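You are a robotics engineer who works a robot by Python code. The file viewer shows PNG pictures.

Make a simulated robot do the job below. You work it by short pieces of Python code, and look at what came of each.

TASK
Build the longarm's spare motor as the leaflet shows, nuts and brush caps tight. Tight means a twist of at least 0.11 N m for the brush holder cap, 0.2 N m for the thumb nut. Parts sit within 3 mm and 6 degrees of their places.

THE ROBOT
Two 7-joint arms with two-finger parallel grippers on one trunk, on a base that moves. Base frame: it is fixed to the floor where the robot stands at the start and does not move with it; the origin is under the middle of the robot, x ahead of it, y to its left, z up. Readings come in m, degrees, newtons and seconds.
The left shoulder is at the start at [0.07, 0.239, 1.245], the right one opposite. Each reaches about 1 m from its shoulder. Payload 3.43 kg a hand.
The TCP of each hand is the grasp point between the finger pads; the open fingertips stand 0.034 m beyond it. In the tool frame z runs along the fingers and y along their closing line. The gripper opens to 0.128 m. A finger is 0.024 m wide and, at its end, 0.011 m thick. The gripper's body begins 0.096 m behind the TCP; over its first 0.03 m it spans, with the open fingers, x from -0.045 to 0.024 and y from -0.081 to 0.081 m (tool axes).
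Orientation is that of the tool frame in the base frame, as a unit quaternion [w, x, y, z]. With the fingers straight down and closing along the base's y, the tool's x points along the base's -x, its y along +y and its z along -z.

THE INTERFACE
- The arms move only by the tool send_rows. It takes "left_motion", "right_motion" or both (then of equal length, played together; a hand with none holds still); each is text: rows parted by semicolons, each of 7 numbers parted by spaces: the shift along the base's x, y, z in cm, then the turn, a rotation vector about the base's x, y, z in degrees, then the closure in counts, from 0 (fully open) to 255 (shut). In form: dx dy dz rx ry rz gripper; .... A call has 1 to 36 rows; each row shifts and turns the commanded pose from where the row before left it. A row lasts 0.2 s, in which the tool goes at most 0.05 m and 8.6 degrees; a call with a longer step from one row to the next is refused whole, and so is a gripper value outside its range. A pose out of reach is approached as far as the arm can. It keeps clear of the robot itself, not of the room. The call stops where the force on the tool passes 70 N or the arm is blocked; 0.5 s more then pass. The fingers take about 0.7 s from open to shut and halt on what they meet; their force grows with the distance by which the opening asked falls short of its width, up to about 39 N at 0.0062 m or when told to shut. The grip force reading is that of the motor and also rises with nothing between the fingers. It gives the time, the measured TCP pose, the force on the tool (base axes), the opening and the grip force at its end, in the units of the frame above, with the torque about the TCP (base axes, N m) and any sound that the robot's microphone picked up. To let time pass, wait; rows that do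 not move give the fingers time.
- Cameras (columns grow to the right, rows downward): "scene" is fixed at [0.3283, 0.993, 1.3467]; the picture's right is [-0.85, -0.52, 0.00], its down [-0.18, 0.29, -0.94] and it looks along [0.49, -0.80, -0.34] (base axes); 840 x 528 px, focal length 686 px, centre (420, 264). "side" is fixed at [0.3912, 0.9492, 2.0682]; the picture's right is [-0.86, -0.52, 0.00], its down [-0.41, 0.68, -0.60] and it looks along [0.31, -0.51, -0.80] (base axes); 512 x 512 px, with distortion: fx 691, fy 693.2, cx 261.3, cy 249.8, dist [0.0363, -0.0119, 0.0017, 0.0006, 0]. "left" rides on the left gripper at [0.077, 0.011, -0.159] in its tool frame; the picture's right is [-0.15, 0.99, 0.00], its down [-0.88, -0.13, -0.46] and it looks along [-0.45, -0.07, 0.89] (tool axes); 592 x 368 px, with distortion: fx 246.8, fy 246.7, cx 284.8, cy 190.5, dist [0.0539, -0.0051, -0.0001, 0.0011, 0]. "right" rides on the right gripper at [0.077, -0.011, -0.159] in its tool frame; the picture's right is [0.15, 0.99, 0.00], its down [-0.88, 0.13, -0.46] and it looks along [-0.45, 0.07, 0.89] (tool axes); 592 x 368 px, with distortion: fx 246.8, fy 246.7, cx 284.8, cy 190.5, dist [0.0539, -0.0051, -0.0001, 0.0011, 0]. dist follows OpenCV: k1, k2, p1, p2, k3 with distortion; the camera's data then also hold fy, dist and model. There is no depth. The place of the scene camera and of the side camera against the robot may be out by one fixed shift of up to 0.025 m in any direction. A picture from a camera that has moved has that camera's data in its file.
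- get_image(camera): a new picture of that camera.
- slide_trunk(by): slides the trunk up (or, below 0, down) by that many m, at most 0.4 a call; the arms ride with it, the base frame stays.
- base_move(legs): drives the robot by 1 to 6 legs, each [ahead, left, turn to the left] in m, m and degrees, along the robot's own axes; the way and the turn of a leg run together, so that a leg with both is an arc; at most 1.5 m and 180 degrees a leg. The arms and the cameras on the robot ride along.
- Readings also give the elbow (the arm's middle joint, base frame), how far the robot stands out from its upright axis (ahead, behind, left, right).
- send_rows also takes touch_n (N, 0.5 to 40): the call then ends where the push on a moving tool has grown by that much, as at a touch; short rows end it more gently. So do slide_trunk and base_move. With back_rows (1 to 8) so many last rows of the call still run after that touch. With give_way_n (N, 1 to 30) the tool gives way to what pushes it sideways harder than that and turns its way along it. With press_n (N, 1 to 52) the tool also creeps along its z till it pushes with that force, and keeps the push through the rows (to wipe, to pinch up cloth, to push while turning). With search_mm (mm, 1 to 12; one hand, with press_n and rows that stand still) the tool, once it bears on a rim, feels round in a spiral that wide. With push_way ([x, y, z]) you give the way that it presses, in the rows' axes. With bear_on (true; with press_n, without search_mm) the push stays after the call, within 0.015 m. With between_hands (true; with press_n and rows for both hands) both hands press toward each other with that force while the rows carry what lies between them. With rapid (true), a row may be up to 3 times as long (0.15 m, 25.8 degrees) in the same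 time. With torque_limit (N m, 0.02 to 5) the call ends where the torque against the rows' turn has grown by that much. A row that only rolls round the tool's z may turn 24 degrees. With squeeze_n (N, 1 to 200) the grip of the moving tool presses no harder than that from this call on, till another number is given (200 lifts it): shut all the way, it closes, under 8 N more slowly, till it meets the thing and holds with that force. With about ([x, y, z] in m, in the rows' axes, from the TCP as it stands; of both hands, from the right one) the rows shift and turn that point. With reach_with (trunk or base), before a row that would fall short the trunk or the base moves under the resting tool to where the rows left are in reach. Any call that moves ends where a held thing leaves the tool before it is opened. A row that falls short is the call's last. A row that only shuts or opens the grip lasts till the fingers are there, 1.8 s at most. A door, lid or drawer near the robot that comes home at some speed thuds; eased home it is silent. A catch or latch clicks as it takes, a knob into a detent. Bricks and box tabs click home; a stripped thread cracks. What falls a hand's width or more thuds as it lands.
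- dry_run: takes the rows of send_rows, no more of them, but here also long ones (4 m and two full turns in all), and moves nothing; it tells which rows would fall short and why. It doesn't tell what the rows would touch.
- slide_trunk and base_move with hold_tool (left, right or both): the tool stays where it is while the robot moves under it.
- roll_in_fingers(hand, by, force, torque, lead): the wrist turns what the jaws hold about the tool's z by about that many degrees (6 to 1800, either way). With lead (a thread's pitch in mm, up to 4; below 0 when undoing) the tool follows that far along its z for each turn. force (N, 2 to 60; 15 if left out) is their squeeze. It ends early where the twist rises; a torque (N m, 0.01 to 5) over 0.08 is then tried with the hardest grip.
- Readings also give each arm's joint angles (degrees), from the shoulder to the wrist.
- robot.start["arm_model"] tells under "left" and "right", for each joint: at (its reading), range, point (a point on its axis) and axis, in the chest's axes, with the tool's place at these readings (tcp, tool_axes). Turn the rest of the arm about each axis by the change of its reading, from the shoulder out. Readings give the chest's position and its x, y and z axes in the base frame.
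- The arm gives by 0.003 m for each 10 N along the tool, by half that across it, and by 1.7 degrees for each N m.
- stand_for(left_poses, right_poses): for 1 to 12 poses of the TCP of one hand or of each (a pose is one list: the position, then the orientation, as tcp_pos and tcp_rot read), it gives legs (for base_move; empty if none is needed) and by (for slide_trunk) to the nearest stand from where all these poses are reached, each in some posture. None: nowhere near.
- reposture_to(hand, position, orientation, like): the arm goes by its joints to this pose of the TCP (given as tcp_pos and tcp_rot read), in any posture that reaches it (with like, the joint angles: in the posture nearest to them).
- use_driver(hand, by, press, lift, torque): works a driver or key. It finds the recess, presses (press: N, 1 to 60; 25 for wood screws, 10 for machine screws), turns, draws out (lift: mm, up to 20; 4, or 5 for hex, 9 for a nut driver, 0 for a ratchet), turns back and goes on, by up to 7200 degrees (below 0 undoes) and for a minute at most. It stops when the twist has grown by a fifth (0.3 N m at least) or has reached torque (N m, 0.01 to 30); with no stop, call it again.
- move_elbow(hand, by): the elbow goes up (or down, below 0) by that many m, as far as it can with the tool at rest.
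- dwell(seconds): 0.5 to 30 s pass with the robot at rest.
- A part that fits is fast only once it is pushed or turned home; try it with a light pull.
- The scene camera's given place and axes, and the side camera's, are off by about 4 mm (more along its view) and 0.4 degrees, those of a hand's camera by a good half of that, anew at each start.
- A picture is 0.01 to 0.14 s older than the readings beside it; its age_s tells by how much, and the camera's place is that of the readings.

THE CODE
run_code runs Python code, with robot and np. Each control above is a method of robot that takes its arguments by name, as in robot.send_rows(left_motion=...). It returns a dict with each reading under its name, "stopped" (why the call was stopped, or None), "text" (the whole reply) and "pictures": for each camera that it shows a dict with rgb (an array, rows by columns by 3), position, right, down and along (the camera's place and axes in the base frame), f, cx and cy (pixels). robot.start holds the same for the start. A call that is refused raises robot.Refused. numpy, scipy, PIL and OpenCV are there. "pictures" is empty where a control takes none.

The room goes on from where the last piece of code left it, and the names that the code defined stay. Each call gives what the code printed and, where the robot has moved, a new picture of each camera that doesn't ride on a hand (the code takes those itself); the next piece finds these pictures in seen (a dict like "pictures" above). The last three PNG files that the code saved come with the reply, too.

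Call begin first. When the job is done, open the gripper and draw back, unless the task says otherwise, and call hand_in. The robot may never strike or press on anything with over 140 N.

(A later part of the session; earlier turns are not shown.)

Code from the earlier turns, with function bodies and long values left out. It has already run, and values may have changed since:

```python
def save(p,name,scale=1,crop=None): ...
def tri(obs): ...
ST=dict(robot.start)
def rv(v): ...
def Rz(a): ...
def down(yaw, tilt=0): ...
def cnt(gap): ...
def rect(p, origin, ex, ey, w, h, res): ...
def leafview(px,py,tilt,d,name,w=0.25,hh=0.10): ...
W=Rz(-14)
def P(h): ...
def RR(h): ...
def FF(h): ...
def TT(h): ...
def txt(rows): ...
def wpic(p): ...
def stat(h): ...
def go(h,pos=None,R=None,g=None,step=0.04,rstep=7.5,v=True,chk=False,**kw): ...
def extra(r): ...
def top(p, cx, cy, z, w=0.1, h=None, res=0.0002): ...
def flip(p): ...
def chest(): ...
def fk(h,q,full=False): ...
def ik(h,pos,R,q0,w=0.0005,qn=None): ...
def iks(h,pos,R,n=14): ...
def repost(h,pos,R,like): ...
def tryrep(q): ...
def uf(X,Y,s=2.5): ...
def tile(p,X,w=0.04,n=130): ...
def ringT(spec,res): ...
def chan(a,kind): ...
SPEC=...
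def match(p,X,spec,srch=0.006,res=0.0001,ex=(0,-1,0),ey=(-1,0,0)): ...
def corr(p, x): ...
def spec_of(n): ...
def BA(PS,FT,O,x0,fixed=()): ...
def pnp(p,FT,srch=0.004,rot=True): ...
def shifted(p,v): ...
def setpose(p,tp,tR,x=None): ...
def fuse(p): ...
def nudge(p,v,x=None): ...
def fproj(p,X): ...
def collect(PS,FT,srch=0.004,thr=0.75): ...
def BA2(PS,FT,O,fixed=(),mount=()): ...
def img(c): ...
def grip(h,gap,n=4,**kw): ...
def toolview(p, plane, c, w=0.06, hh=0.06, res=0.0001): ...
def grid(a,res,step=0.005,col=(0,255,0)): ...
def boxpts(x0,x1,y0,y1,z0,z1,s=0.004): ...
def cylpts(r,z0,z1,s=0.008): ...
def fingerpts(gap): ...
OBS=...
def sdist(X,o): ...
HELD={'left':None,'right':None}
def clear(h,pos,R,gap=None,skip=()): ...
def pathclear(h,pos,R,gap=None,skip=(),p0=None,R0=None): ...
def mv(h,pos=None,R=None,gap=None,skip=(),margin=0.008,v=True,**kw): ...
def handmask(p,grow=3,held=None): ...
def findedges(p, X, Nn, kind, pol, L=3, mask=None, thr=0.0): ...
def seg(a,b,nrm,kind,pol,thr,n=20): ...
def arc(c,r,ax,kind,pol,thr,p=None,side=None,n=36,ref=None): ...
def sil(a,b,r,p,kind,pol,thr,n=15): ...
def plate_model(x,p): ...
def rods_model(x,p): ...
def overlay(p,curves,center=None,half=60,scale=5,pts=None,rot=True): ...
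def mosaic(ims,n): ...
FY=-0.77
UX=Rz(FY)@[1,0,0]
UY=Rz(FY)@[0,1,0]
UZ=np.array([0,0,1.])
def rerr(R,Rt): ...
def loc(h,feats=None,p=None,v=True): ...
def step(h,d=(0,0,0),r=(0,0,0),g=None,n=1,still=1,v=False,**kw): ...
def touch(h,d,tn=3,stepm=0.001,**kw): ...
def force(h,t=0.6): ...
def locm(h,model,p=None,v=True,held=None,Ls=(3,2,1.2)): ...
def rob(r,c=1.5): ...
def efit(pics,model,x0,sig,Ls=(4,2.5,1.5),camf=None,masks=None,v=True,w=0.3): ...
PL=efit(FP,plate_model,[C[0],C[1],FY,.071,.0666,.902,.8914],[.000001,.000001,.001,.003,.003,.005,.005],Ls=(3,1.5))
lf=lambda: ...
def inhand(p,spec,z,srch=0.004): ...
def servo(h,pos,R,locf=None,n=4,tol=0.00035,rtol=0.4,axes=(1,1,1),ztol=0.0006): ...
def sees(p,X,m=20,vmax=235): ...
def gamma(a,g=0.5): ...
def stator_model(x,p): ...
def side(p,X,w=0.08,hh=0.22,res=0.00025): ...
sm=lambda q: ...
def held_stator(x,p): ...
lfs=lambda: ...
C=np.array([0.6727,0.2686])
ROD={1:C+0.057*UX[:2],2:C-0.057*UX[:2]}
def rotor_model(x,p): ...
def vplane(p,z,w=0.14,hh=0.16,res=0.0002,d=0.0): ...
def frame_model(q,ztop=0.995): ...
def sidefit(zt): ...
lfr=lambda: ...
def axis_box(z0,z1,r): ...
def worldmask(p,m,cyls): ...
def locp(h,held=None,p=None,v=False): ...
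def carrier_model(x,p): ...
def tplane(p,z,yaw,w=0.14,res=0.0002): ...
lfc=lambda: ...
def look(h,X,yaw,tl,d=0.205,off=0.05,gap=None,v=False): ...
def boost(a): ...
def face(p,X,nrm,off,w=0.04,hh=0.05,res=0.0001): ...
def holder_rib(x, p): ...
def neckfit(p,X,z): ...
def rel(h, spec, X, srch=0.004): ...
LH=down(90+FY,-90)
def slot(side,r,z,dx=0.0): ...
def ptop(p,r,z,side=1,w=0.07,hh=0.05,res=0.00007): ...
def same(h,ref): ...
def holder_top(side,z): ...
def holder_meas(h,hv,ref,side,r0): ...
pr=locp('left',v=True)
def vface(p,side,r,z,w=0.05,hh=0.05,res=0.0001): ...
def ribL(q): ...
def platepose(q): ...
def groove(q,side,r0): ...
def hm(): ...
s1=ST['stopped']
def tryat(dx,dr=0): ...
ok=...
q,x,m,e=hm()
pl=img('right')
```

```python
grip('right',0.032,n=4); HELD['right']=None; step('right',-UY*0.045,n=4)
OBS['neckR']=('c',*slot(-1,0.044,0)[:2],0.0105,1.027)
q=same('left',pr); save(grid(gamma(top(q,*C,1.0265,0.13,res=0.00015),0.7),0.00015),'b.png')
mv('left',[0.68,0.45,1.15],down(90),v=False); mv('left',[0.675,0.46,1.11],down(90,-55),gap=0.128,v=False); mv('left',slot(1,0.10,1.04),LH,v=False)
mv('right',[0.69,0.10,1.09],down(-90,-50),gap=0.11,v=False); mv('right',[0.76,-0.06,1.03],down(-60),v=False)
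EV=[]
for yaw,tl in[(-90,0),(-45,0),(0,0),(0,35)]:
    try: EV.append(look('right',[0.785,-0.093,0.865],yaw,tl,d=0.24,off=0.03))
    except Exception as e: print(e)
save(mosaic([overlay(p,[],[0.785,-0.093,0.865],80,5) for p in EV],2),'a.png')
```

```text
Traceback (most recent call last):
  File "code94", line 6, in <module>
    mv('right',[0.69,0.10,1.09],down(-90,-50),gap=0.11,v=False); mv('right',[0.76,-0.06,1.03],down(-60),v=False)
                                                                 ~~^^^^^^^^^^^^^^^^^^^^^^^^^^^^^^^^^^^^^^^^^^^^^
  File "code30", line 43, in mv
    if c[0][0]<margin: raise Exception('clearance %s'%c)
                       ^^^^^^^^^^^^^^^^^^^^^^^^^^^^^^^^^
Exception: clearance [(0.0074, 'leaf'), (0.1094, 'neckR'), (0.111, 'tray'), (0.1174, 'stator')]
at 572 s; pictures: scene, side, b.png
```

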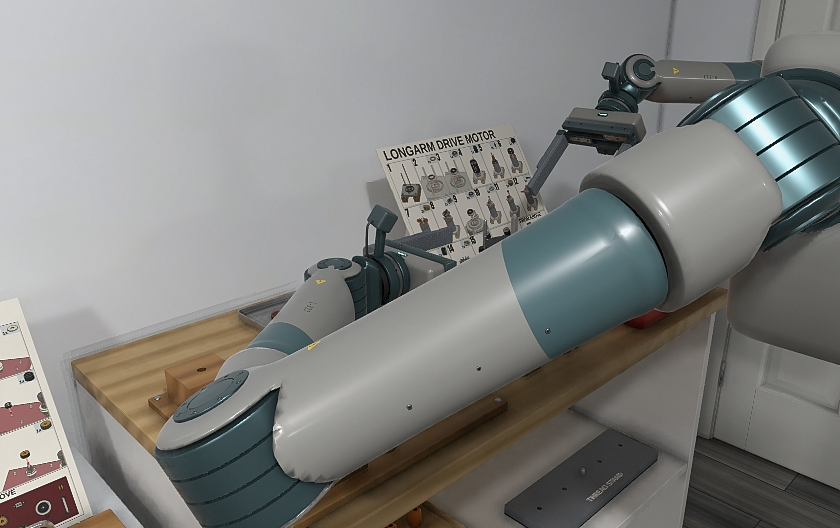

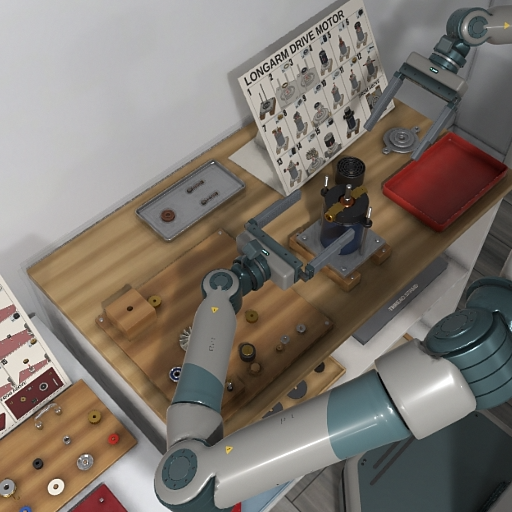

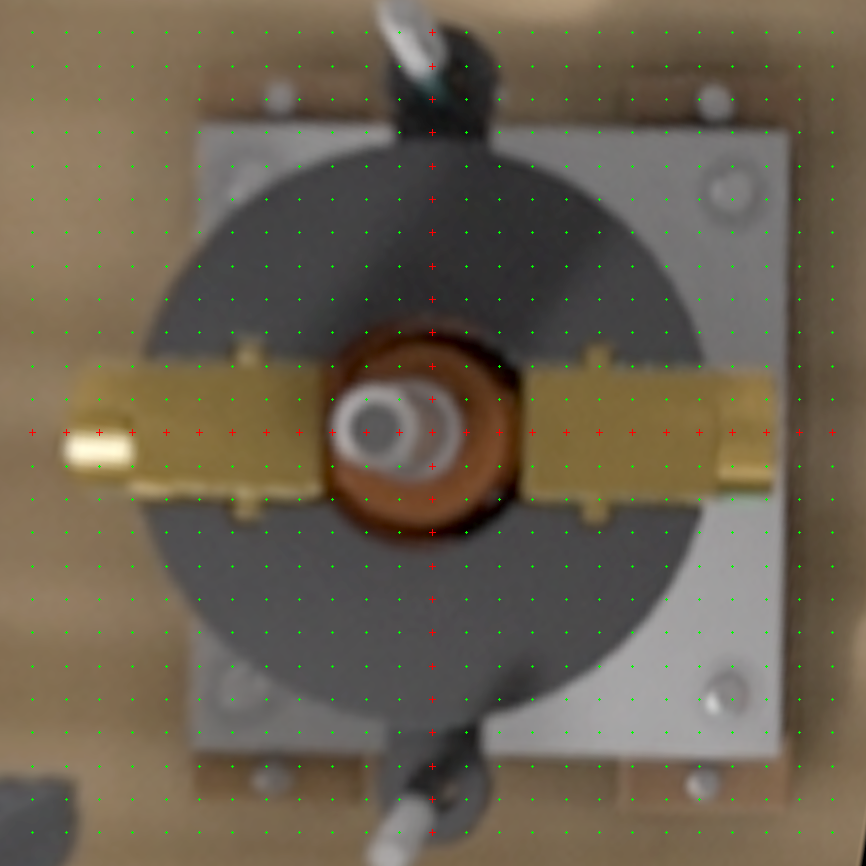

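```python
_sd=sdist
def sdist(X,o):
    if o[0]=='leaf':
        d=(0.860+(0.235-X[:,1])*0.052+(X[:,2]-0.855)*0.565-X[:,0])*0.87; dy=np.maximum(-0.21-X[:,1],X[:,1]-0.245); dz=X[:,2]-1.13
        return float(np.maximum(np.maximum(d,dy),dz).min())
    return _sd(X,o)
OBS['leaf']=('leaf',)
print('left elbow',W.T@ST['left_elbow'],ST['left_joint angles'])
mv('right',[0.76,-0.06,1.03],down(-60),v=False)
EV=[]
for yaw,tl in[(-90,0),(-45,0),(0,0),(0,35)]:
    try: EV.append(look('right',[0.785,-0.093,0.865],yaw,tl,d=0.24,off=0.02))
    except Exception as e: print(e)
save(mosaic([overlay(p,[],[0.785,-0.093,0.865],80,5) for p in EV],2),'a.png')
```

```text
left elbow [0.454  0.8567 1.0613] [43.4, 56.2, -61.7, 116.2, -26.9, 37.0, -90.1]
at 580 s; pictures: scene, side, a.png
```

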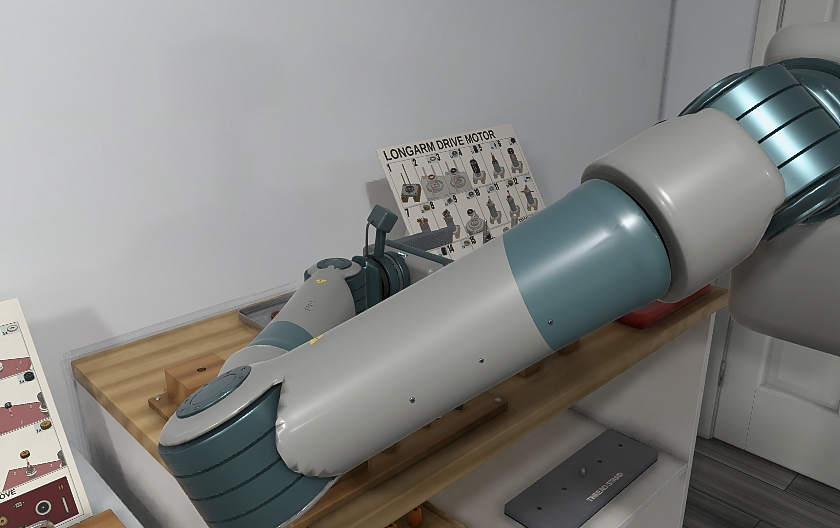

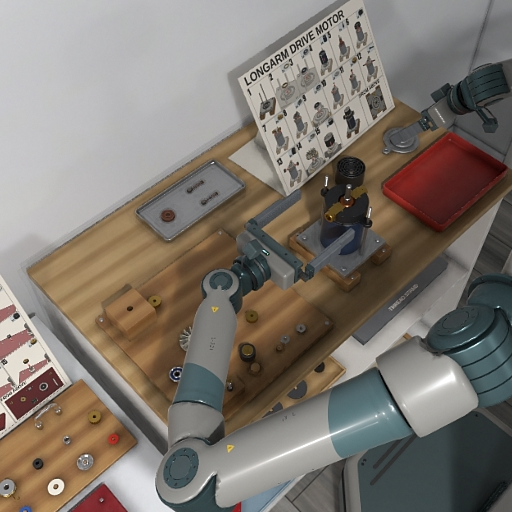

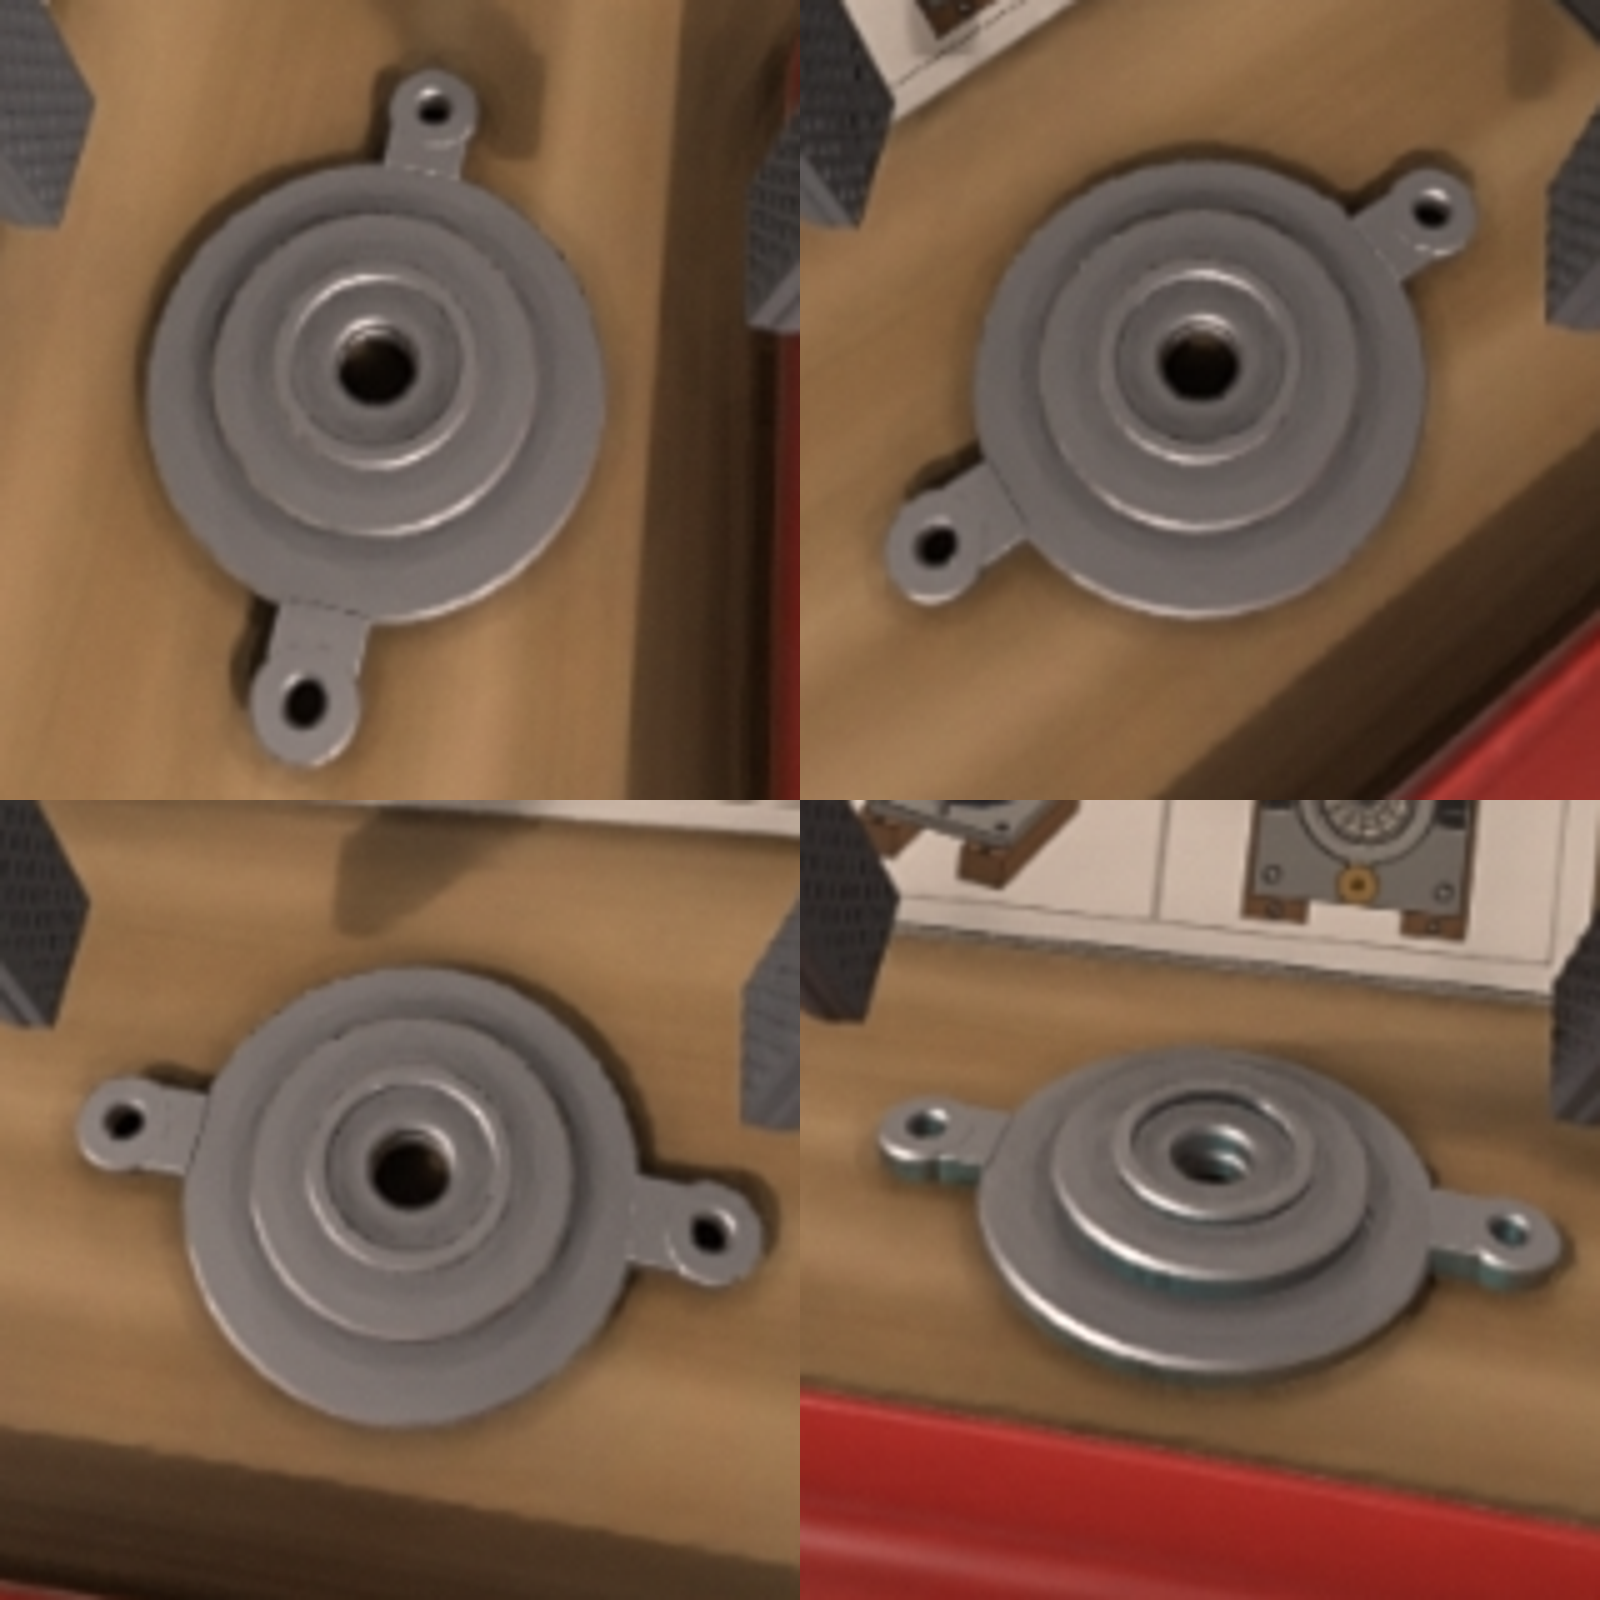

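```python
def ovuv(p,center,half,scale,X,Y):
    uv0=fproj(p,center)[0]; u0,v0=int(uv0[0]-half),int(uv0[1]-half); N=2*half*scale
    return u0+(N-X)/scale-.5,v0+(N-Y)/scale-.5
cc=[0.785,-0.093,0.865]
EC={}
for n,o in{'earA':[(305,702),(137,546),(124,324),(127,323)],'earB':[(433,108),(632,211),(710,437),(707,429)],'hole':[(377,362),(400,360),(410,367),(414,352)],'ring':[(378,368),(401,364),(411,367),(411,350)]}.items():
    EC[n],e=tri([(p,*ovuv(p,cc,80,5,*a)) for p,a in zip(EV,o)]); print(n,EC[n],e)
d=EC['earA']-EC['earB']; EYAW=np.degrees(np.arctan2(d[1],d[0])); EM=(EC['earA']+EC['earB'])/2; print(np.linalg.norm(d),EYAW,EM)
p=EV[3]; e=d/np.linalg.norm(d)
save(mosaic([grid(top(EV[k],EM[0],EM[1],z,0.14,res=0.00025),0.00025,0.01) for z in(0.862,0.869,0.873) for k in(0,3)],2),'a.png')
```

```text
earA [ 0.7908 -0.0392  0.8679] [0.0012, 0.0006, 0.0004, 0.0009]
earB [ 0.7856 -0.1526  0.8677] [0.0011, 0.0004, 0.0008, 0.0007]
hole [ 0.7884 -0.0959  0.8732] [0.0009, 0.0005, 0.0003, 0.0005]
ring [ 0.788  -0.0954  0.8736] [0.0006, 0.0009, 0.0005, 0.0006]
0.11350723511303708 87.37268503174877 [ 0.7882 -0.0959  0.8678]
at 580 s; pictures: a.png
```

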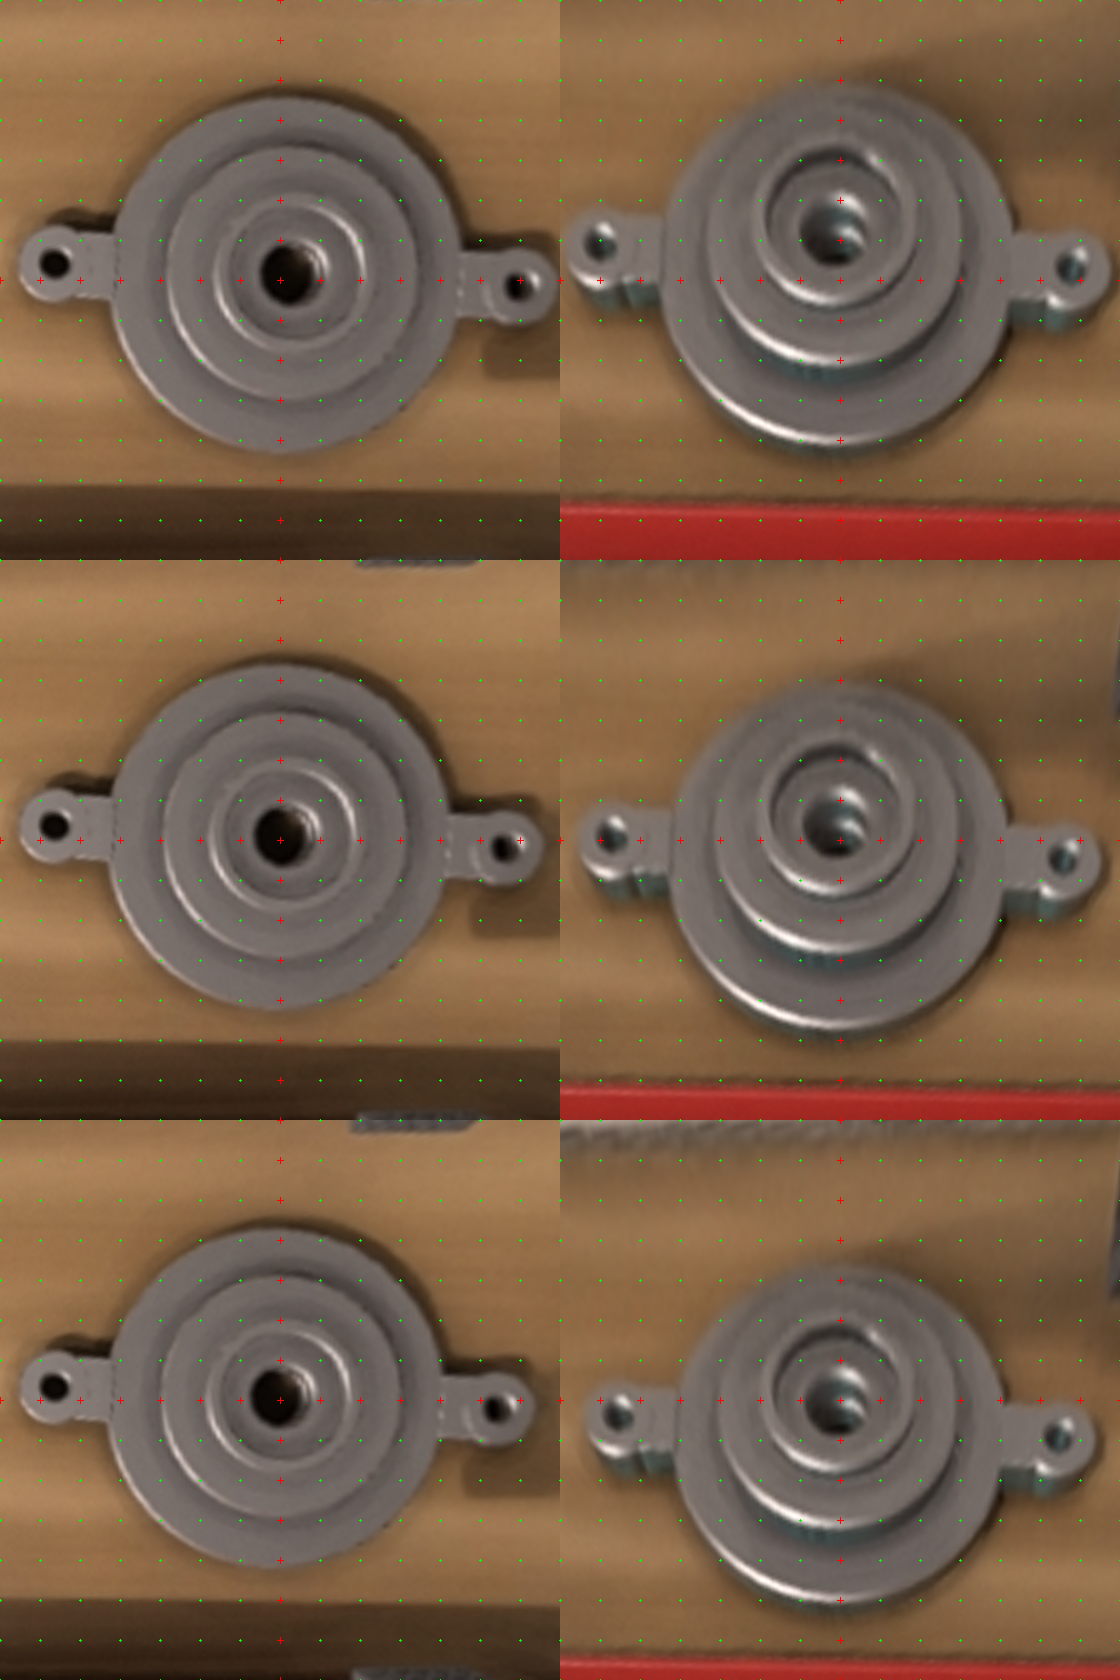

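```python
OBS['table']=('b',0.51,1.15,-0.25,0.775,0.860); OBS['endcap']=('c',EM[0],EM[1],0.045,0.876); OBS['tray']=('b',0.53,0.728,-0.22,0.07,0.885)
SPEC['chole']=('lum',[(0,.0075,0),(.0075,.013,1)])
YG=EYAW-90-135; RG=down(YG); X=np.array([EM[0],EM[1],0.873])
mv('right',[0.77,-0.09,0.99],down(-60),v=False); mv('right',[X[0],X[1],0.96],RG,gap=0.104,v=False); mv('right',[X[0],X[1],0.916],RG,v=False,margin=0.005)
def cap_model(x,p):
    out=[arc([x[0],x[1],x[3]],0.0438,UZ,'grey',1,0.02,p,(-100,100),40)]
    for s in(0,180):
        u=Rz(x[2]+s)@[1,0,0]; out.append(arc(np.array([x[0],x[1],x[4]])+u*0.057,x[5],UZ,'grey',1,0.02,p,(-80,80),14))
    return out
XE=efit(EV,cap_model,[EM[0],EM[1],EYAW,0.8655,0.868,0.0095],[.002,.002,1,.002,.002,.001],Ls=(2.5,1.5))
cm=lambda q:cap_model(XE,q)
p=servo('right',[XE[0],XE[1],0.912],RG,lambda:locm('right',cm,v=False),rtol=0.3)
touch('right',[0,0,-0.022],3,0.0007); p=locm('right',cm); zt=p['tp'][2]
save(overlay(p,cm(p),[*XE[:2],0.868],90,5),'a.png')
```

```text
efit n 240 inl 0.68 x [ 0.7888 -0.0963 87.3808  0.8657  0.8667  0.0095] sd [0.0001 0.     0.0592 0.0001 0.0002 0.0001]
 servo 0 err mm [ 1.81 -1.3  -2.78] deg [ 0.23 -0.09 -0.32]
 servo 4 err mm [-0.32  0.17  0.27] deg [-0.1   0.06  0.06]
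   >> stopped in row 31 (right hand): the force on the tool changed by as much as was asked; the commanded pose now lies on the row's line, as far along as the tool got
right t 595.9 pos [ 0.7891 -0.096   0.8937] z [ 0.002  0.001 -1.   ] y [ 0.674 -0.739  0.   ] F [-0.6  0.  -0.2] T [-0.    0.05 -0.03] gap 0.1038 gf 0.1 stop stopped in row 31 (right hand): the force on the tool changed by as much as was asked; the commanded pose now lies on the row's line, as far along as the tool got
locm corr [-0.1  0.  -0.5] [-0.02  0.03  0.01] tp [ 0.7891 -0.0958  0.8938]
at 596 s; pictures: scene, side, a.png
```

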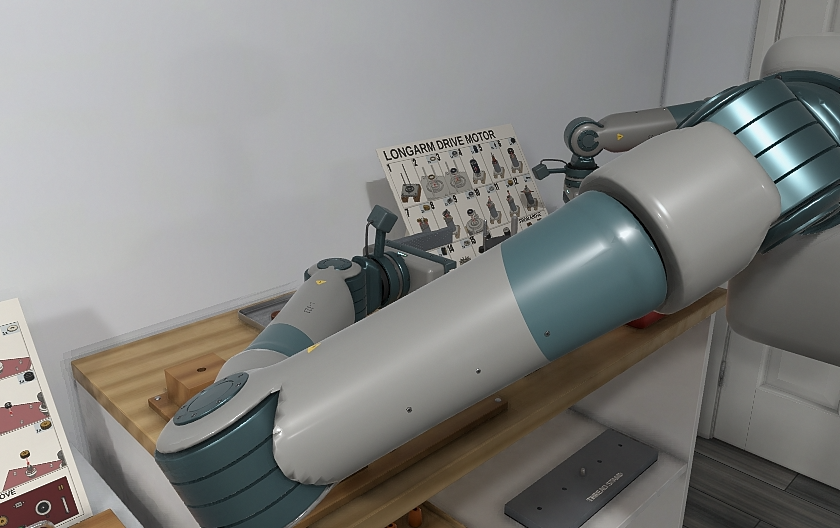

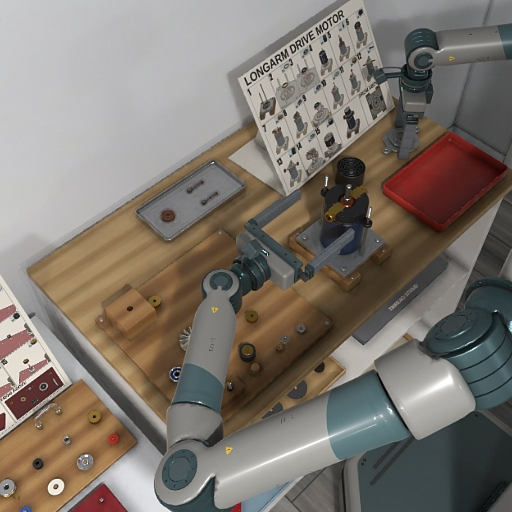

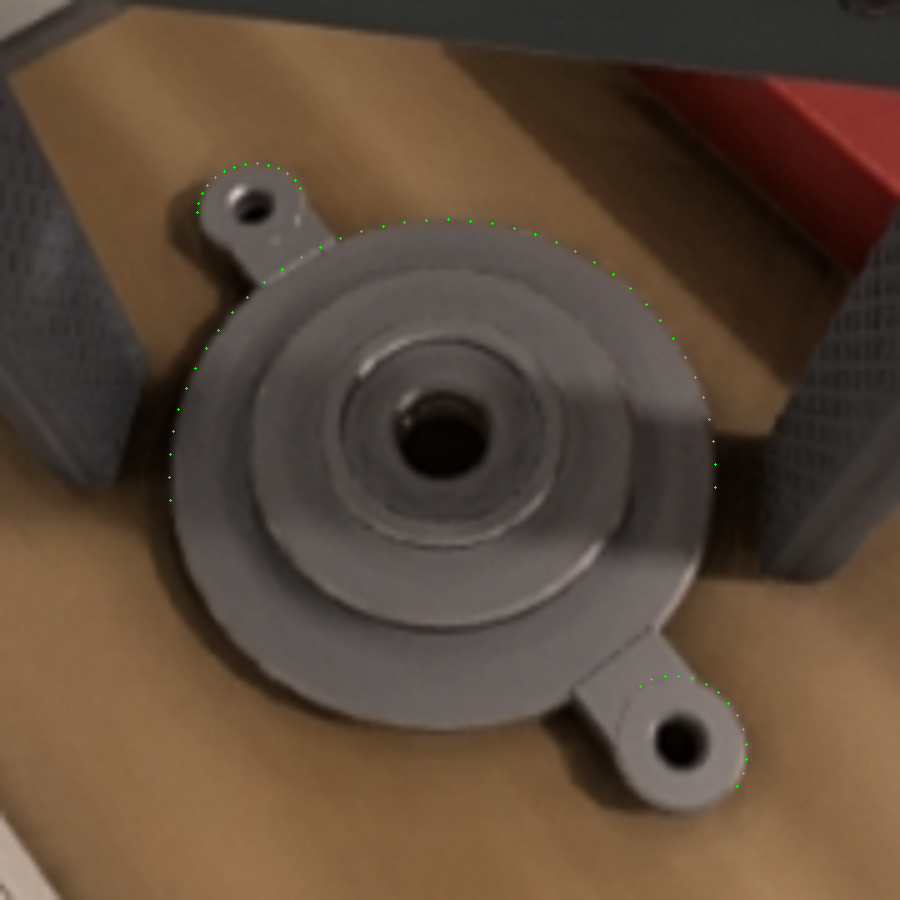

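```python
step('right',[0,0,0.0005],still=1); grip('right',0,n=6,squeeze_n=30); stat('right'); pg=locm('right',cm)
step('right',[0,0,0.03],n=6,v=True); OBS.pop('endcap')
p=img('right'); dz=pg['tp'][2]
def held_cap(x,q):
    # x: offset in the frame of down(0) at yaw YG, yaw, tilt about closing axis
    Rr=q['tR']@RG.T; Rt=Rr@rv(RG[:,1]*x[3]); c=q['tp']+Rr@[x[0],x[1],XE[3]-dz]; ax=Rt@UZ
    out=[arc(c,0.0438,ax,'grey',1,0.02,q,(-100,100),40)]
    for s in(0,180):
        u=Rt@Rz(x[2]+s)@[1,0,0]; out.append(arc(c+ax*(XE[4]-XE[3])+u*0.057,XE[5],ax,'grey',1,0.02,q,(-80,80),14))
    return out
xh=efit([p],held_cap,[0,0,EYAW,0],[.002,.002,1,.3],Ls=(2.5,1.5))
save(overlay(p,held_cap(xh,p),p['tp']+p['tR'][:,2]*.028,90,5),'a.png')
```

```text
right t 598.5 pos [ 0.789  -0.0959  0.8938] z [-0.001  0.002 -1.   ] y [ 0.674 -0.739 -0.002] F [-0.1 -1.1  0.3] T [-0.08 -0.07 -0.07] gap 0.0846 gf 26.6 stop None
locm corr [ 0.5  0.4 -0.2] [-0.    0.01 -0.01] tp [ 0.7896 -0.0952  0.8942]
right t 600.2 pos [ 0.7906 -0.0957  0.9242] z [-0.003  0.001 -1.   ] y [ 0.672 -0.74  -0.002] F [ 0.6  0.7 -0.7] T [-0.02  0.01  0.02] gap 0.0846 gf 26.6 stop None
efit n 47 inl 0.96 x [-0.0012 -0.0011 87.2803 -0.1349] sd [0.0001 0.0001 0.0823 0.2052]
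at 600 s; pictures: scene, side, a.png
```

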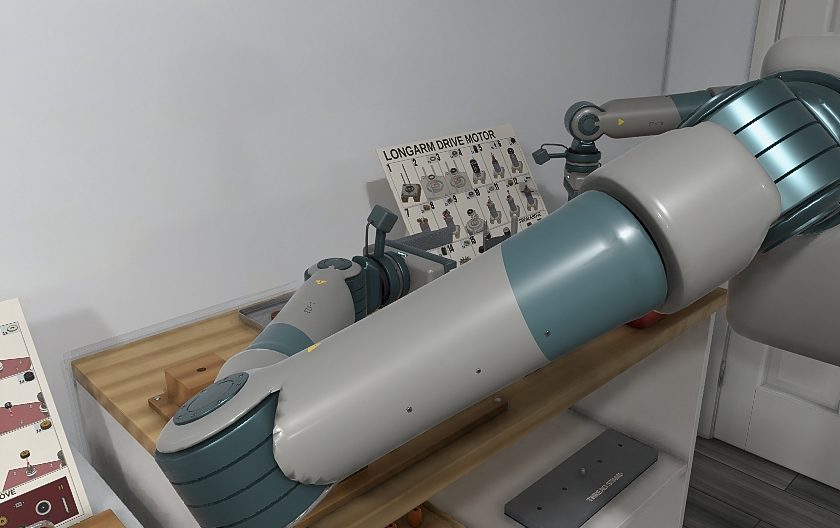

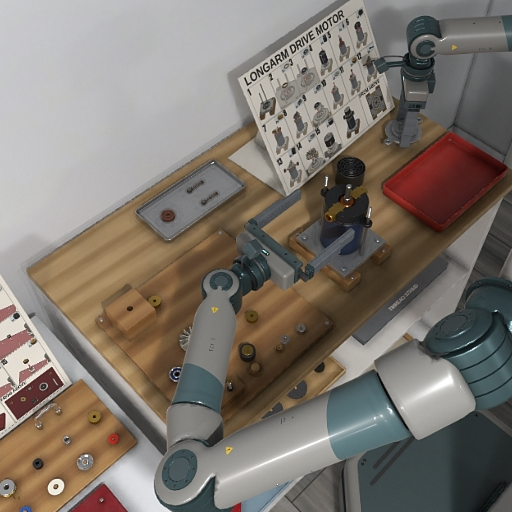

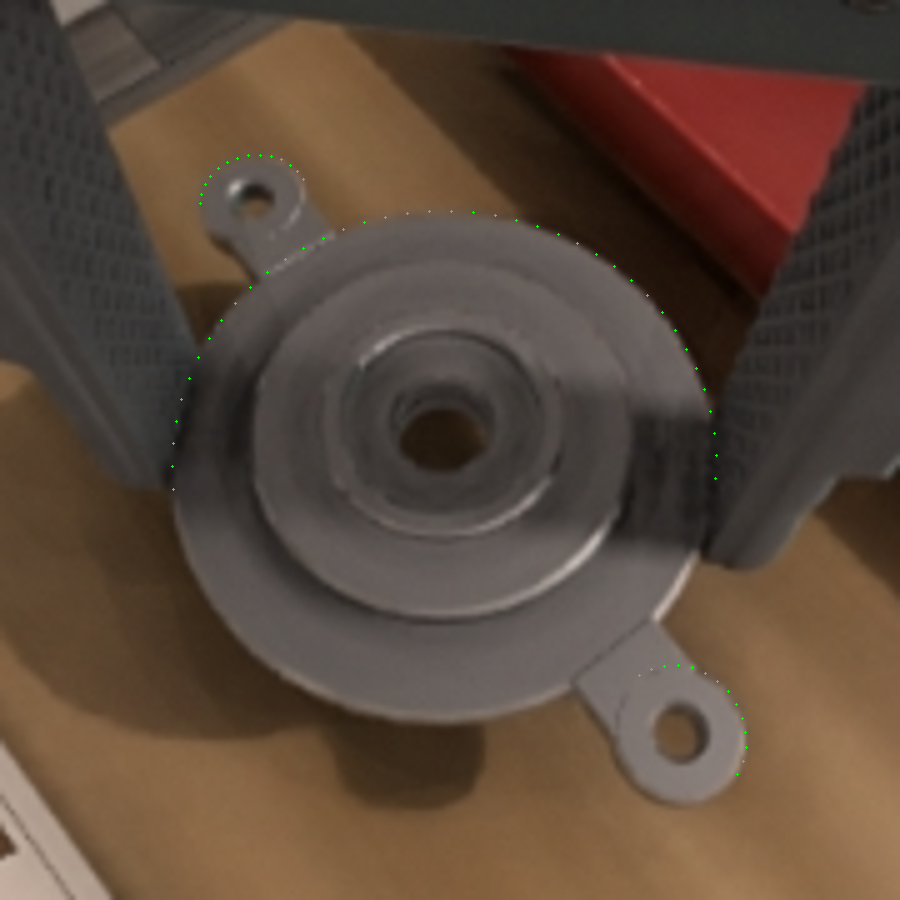

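```python
th=179.23-xh[2]; RT=Rz(th)@RG; off=Rz(th)@[xh[0],xh[1],0]; TG=C-off[:2]; print(TG,off)
ears=np.array([[s*0.057+a,b,-0.034] for s in(1,-1) for a,b in((0.0095*s,0),(0,.0095),(0,-.0095))])
HELD['right']=np.vstack([cylpts(0.044,0.02,0.0345),ears@Rz(FY).T@RT])
HB=[(-.046,.046,-.046,.046,0.018,.035),(.028,.052,-.052,-.028,.025,.035),(.028,.052,.028,.052,.025,.035)]
mv('right',[0.76,-0.06,1.13],down(-100),v=False); mv('right',[0.68,0.13,1.135],RT,v=False); mv('right',[*TG,1.13],RT,v=False)
lfc=lambda: locp('right',HB)
p=servo('right',[*TG,1.112],RT,lambda:(step('right',[0,0,-0.012],still=1) and None if P('right')[2]>1.125 else None) or lfc(),n=5,tol=0.0004,rtol=0.3); print(p['tp']-p['tp0'])
pr=locm('left',frame_model,v=False)
def vplaneL(p,z,w=0.15,hh=0.08,res=0.0001):
    X=np.array([*C,z]); return rect(p,X+UX*w/2+UZ*hh/2,-UX,-UZ,w+res*.01,hh+res*.01,res)
save(grid(vplane(pr,1.06,hh=0.07,w=0.15,res=0.0001),0.0001,0.005),'a.png')
save(overlay(p,plate_model(PL,p)+[np.array([[*ROD[i],z] for i in(1,2) for z in np.linspace(.95,1.052,12)]),arc([*C,1.071],0.0045,UZ,'',0,0,n=12)],[*C,1.03],100,5),'b.png')
```

```text
[0.6716 0.2697] [ 0.0011 -0.0011  0.    ]
 servo 0 err mm [-1.24 -0.02 -5.09] deg [-0.13 -0.06 -0.34]
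 servo 5 err mm [ 0.16  0.53 -0.14] deg [ 0.38  0.18 -0.32]
[ 0.0005  0.0001 -0.    ]
at 611 s; pictures: scene, side, a.png, b.png
```

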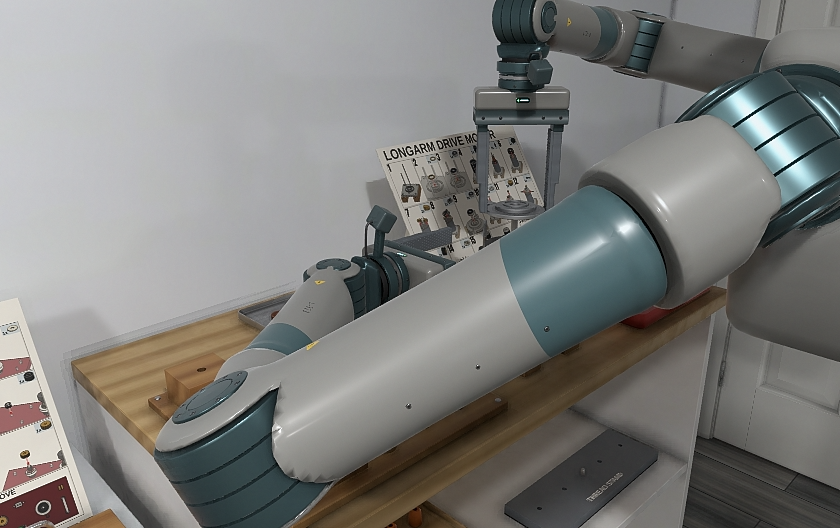

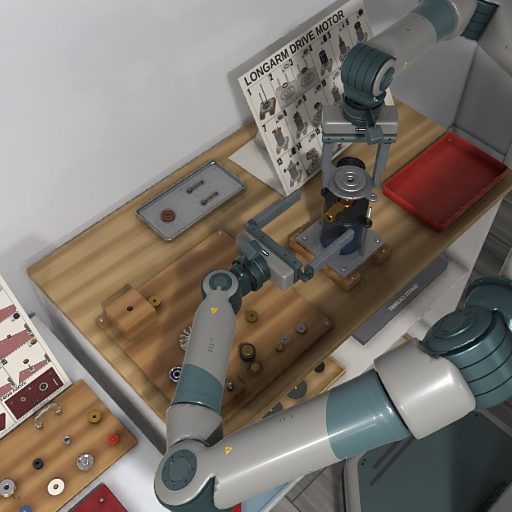

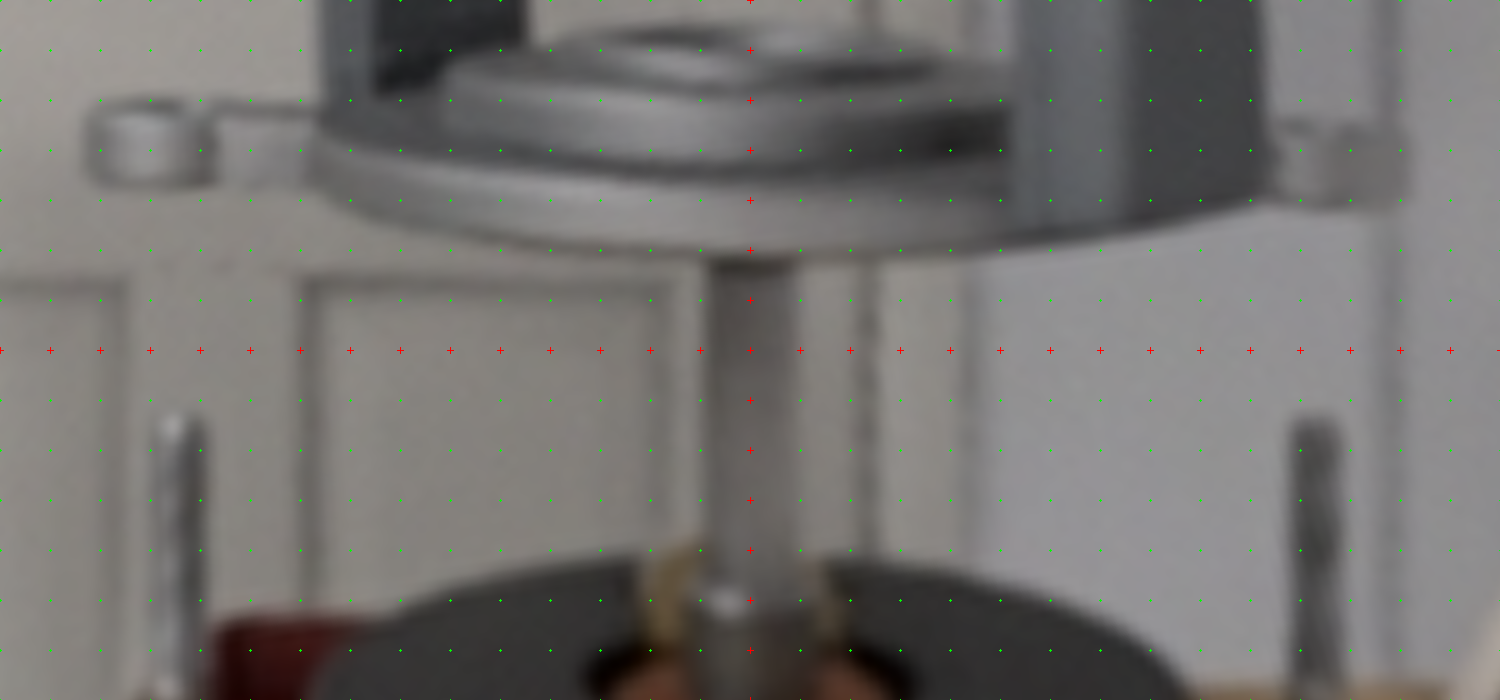

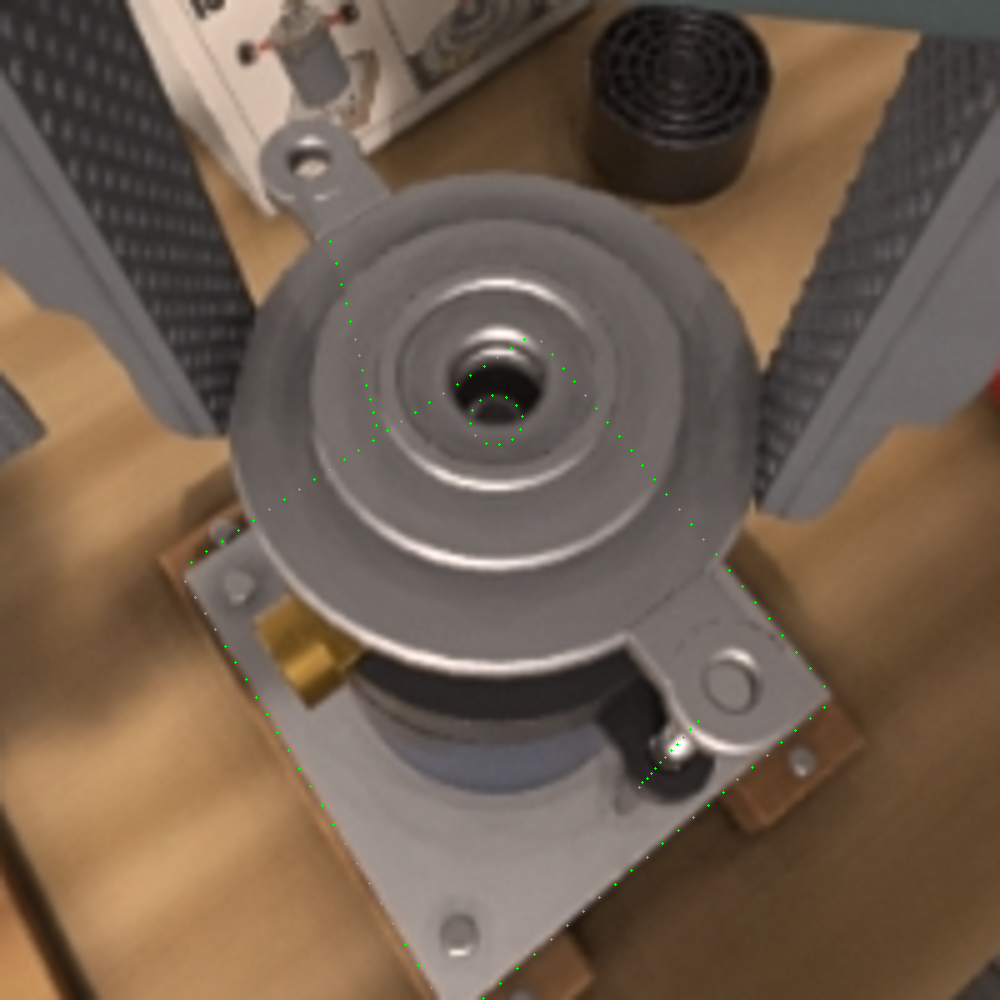

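```python
step('right',[-0.0003,0.0006,0],[-0.4,-0.65,-0.25],still=2)
touch('right',[0,0,-0.020],3,0.001); p=lfc(); print(p['tp'],rerr(p['tR'],RT))
pr=locm('left',frame_model,v=False)
save(grid(vplane(pr,1.05,hh=0.07,w=0.15,res=0.0001),0.0001,0.005),'a.png')
save(mosaic([grid(top(p,*X,z,0.04,res=0.0001),0.0001,0.002) for X,z in((ROD[1],p['tp'][2]-0.0265),(ROD[2],p['tp'][2]-0.0265),(ROD[2],1.052),(C,1.071))],4),'b.png')
```

```text
right t 615.7 pos [0.6717 0.2709 1.0918] z [ 0.016 -0.009 -1.   ] y [0.718 0.696 0.006] F [ 0.2 -0.1 -1. ] T [ 0.    0.02 -0.03] gap 0.0846 gf 26.0 stop None
[0.6709 0.2697 1.0915] [0.4581 0.8432 0.1851]
at 616 s; pictures: scene, side, a.png, b.png
```

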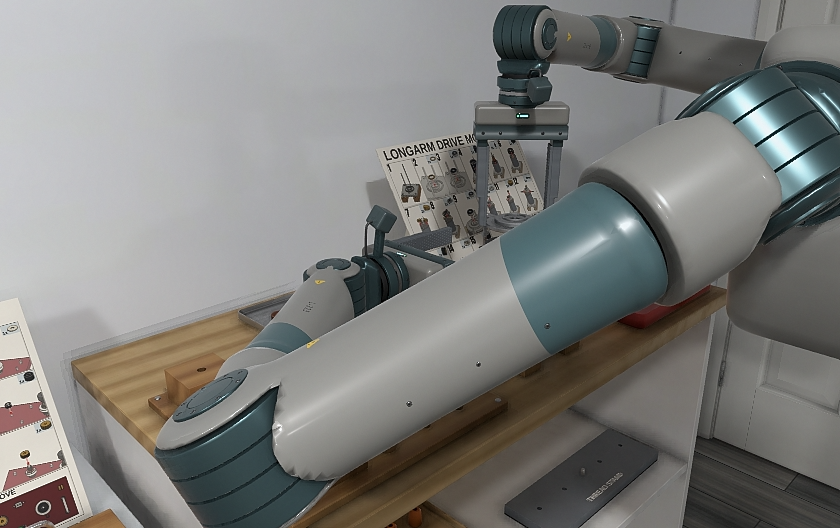

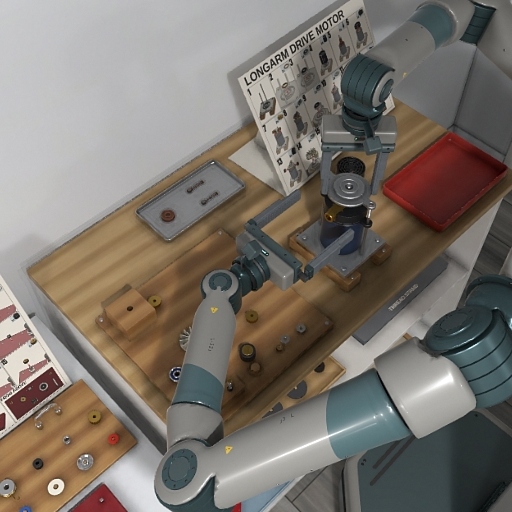

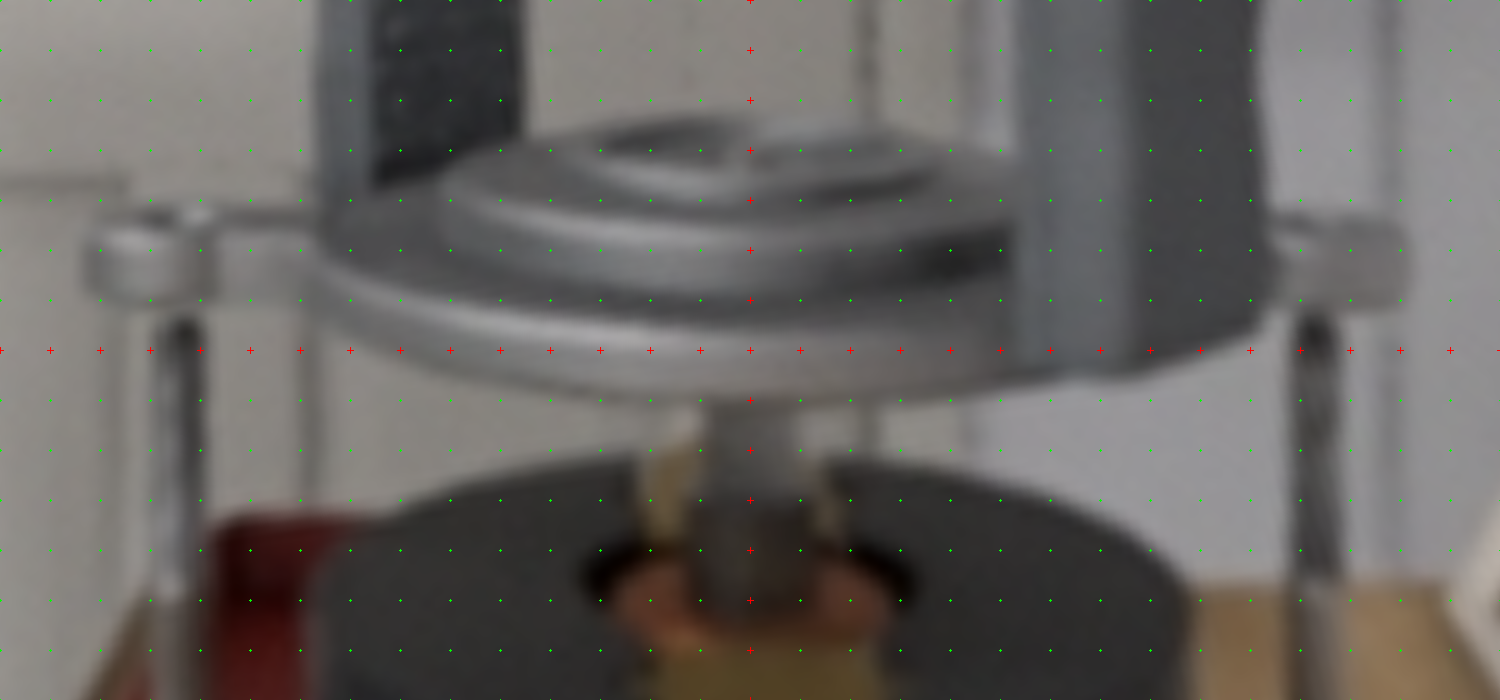

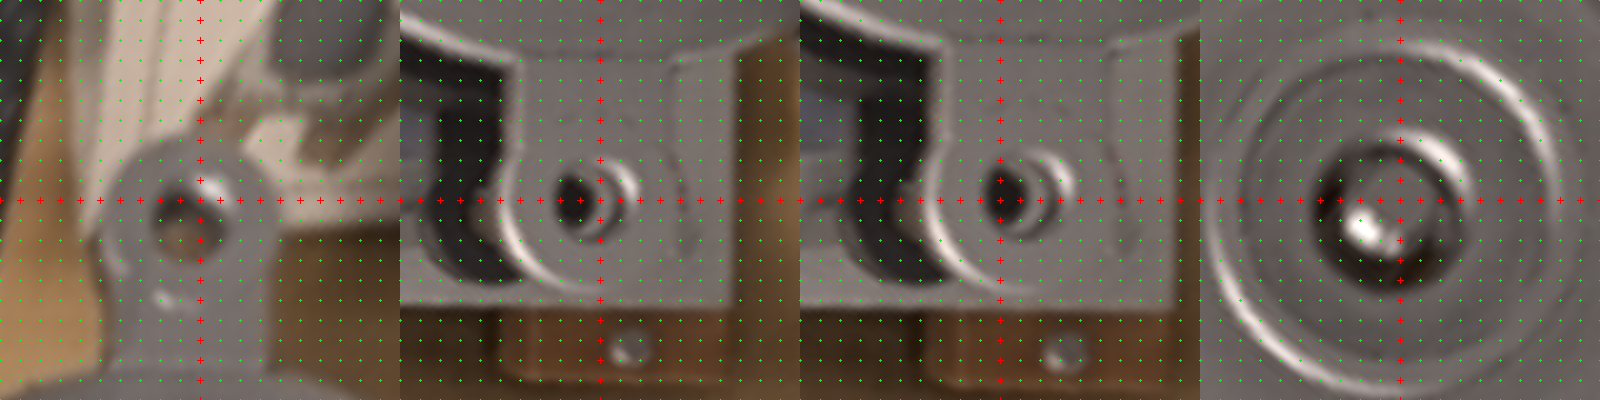

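```python
step('right',[0.0002,-0.0002,0],[0,0,-0.15],still=1)
touch('right',[0,0,-0.012],3.5,0.0005); s1=ST['stopped']; print(force('right'))
if not s1:
    touch('right',[0,0,-0.024],5,0.0008); print(force('right'))
p=lfc(); print(p['tp'])
pr=locm('left',frame_model,v=False)
save(grid(vplane(pr,1.035,hh=0.07,w=0.15,res=0.0001),0.0001,0.005),'a.png')
```

```text
right t 621.4 pos [0.671  0.2705 1.079 ] z [ 0.014 -0.008 -1.   ] y [0.718 0.696 0.005] F [ 0.   0.2 -0.9] T [-0.01 -0.    0.01] gap 0.0846 gf 26.3 stop None
(array([ 0.4604, -0.6066, -1.9   ]), array([ 0.0097,  0.0024, -0.02  ]))
   >> stopped in row 26 (right hand): the force on the tool changed by as much as was asked; the commanded pose now lies on the row's line, as far along as the tool got
right t 627.8 pos [0.6712 0.27   1.0616] z [ 0.013 -0.014 -1.   ] y [ 0.719  0.695 -0.001] F [-0.2  1.1 -1. ] T [-0.03 -0.01  0.02] gap 0.0846 gf 26.8 stop stopped in row 26 (right hand): the force on the tool changed by as much as was asked; the commanded pose now lies on the row's line, as far along as the tool got
(array([ 0.3639,  0.1938, -1.3   ]), array([ 0.0146,  0.0242, -0.02  ]))
[0.6712 0.2699 1.062 ]
at 628 s; pictures: scene, side, a.png
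```

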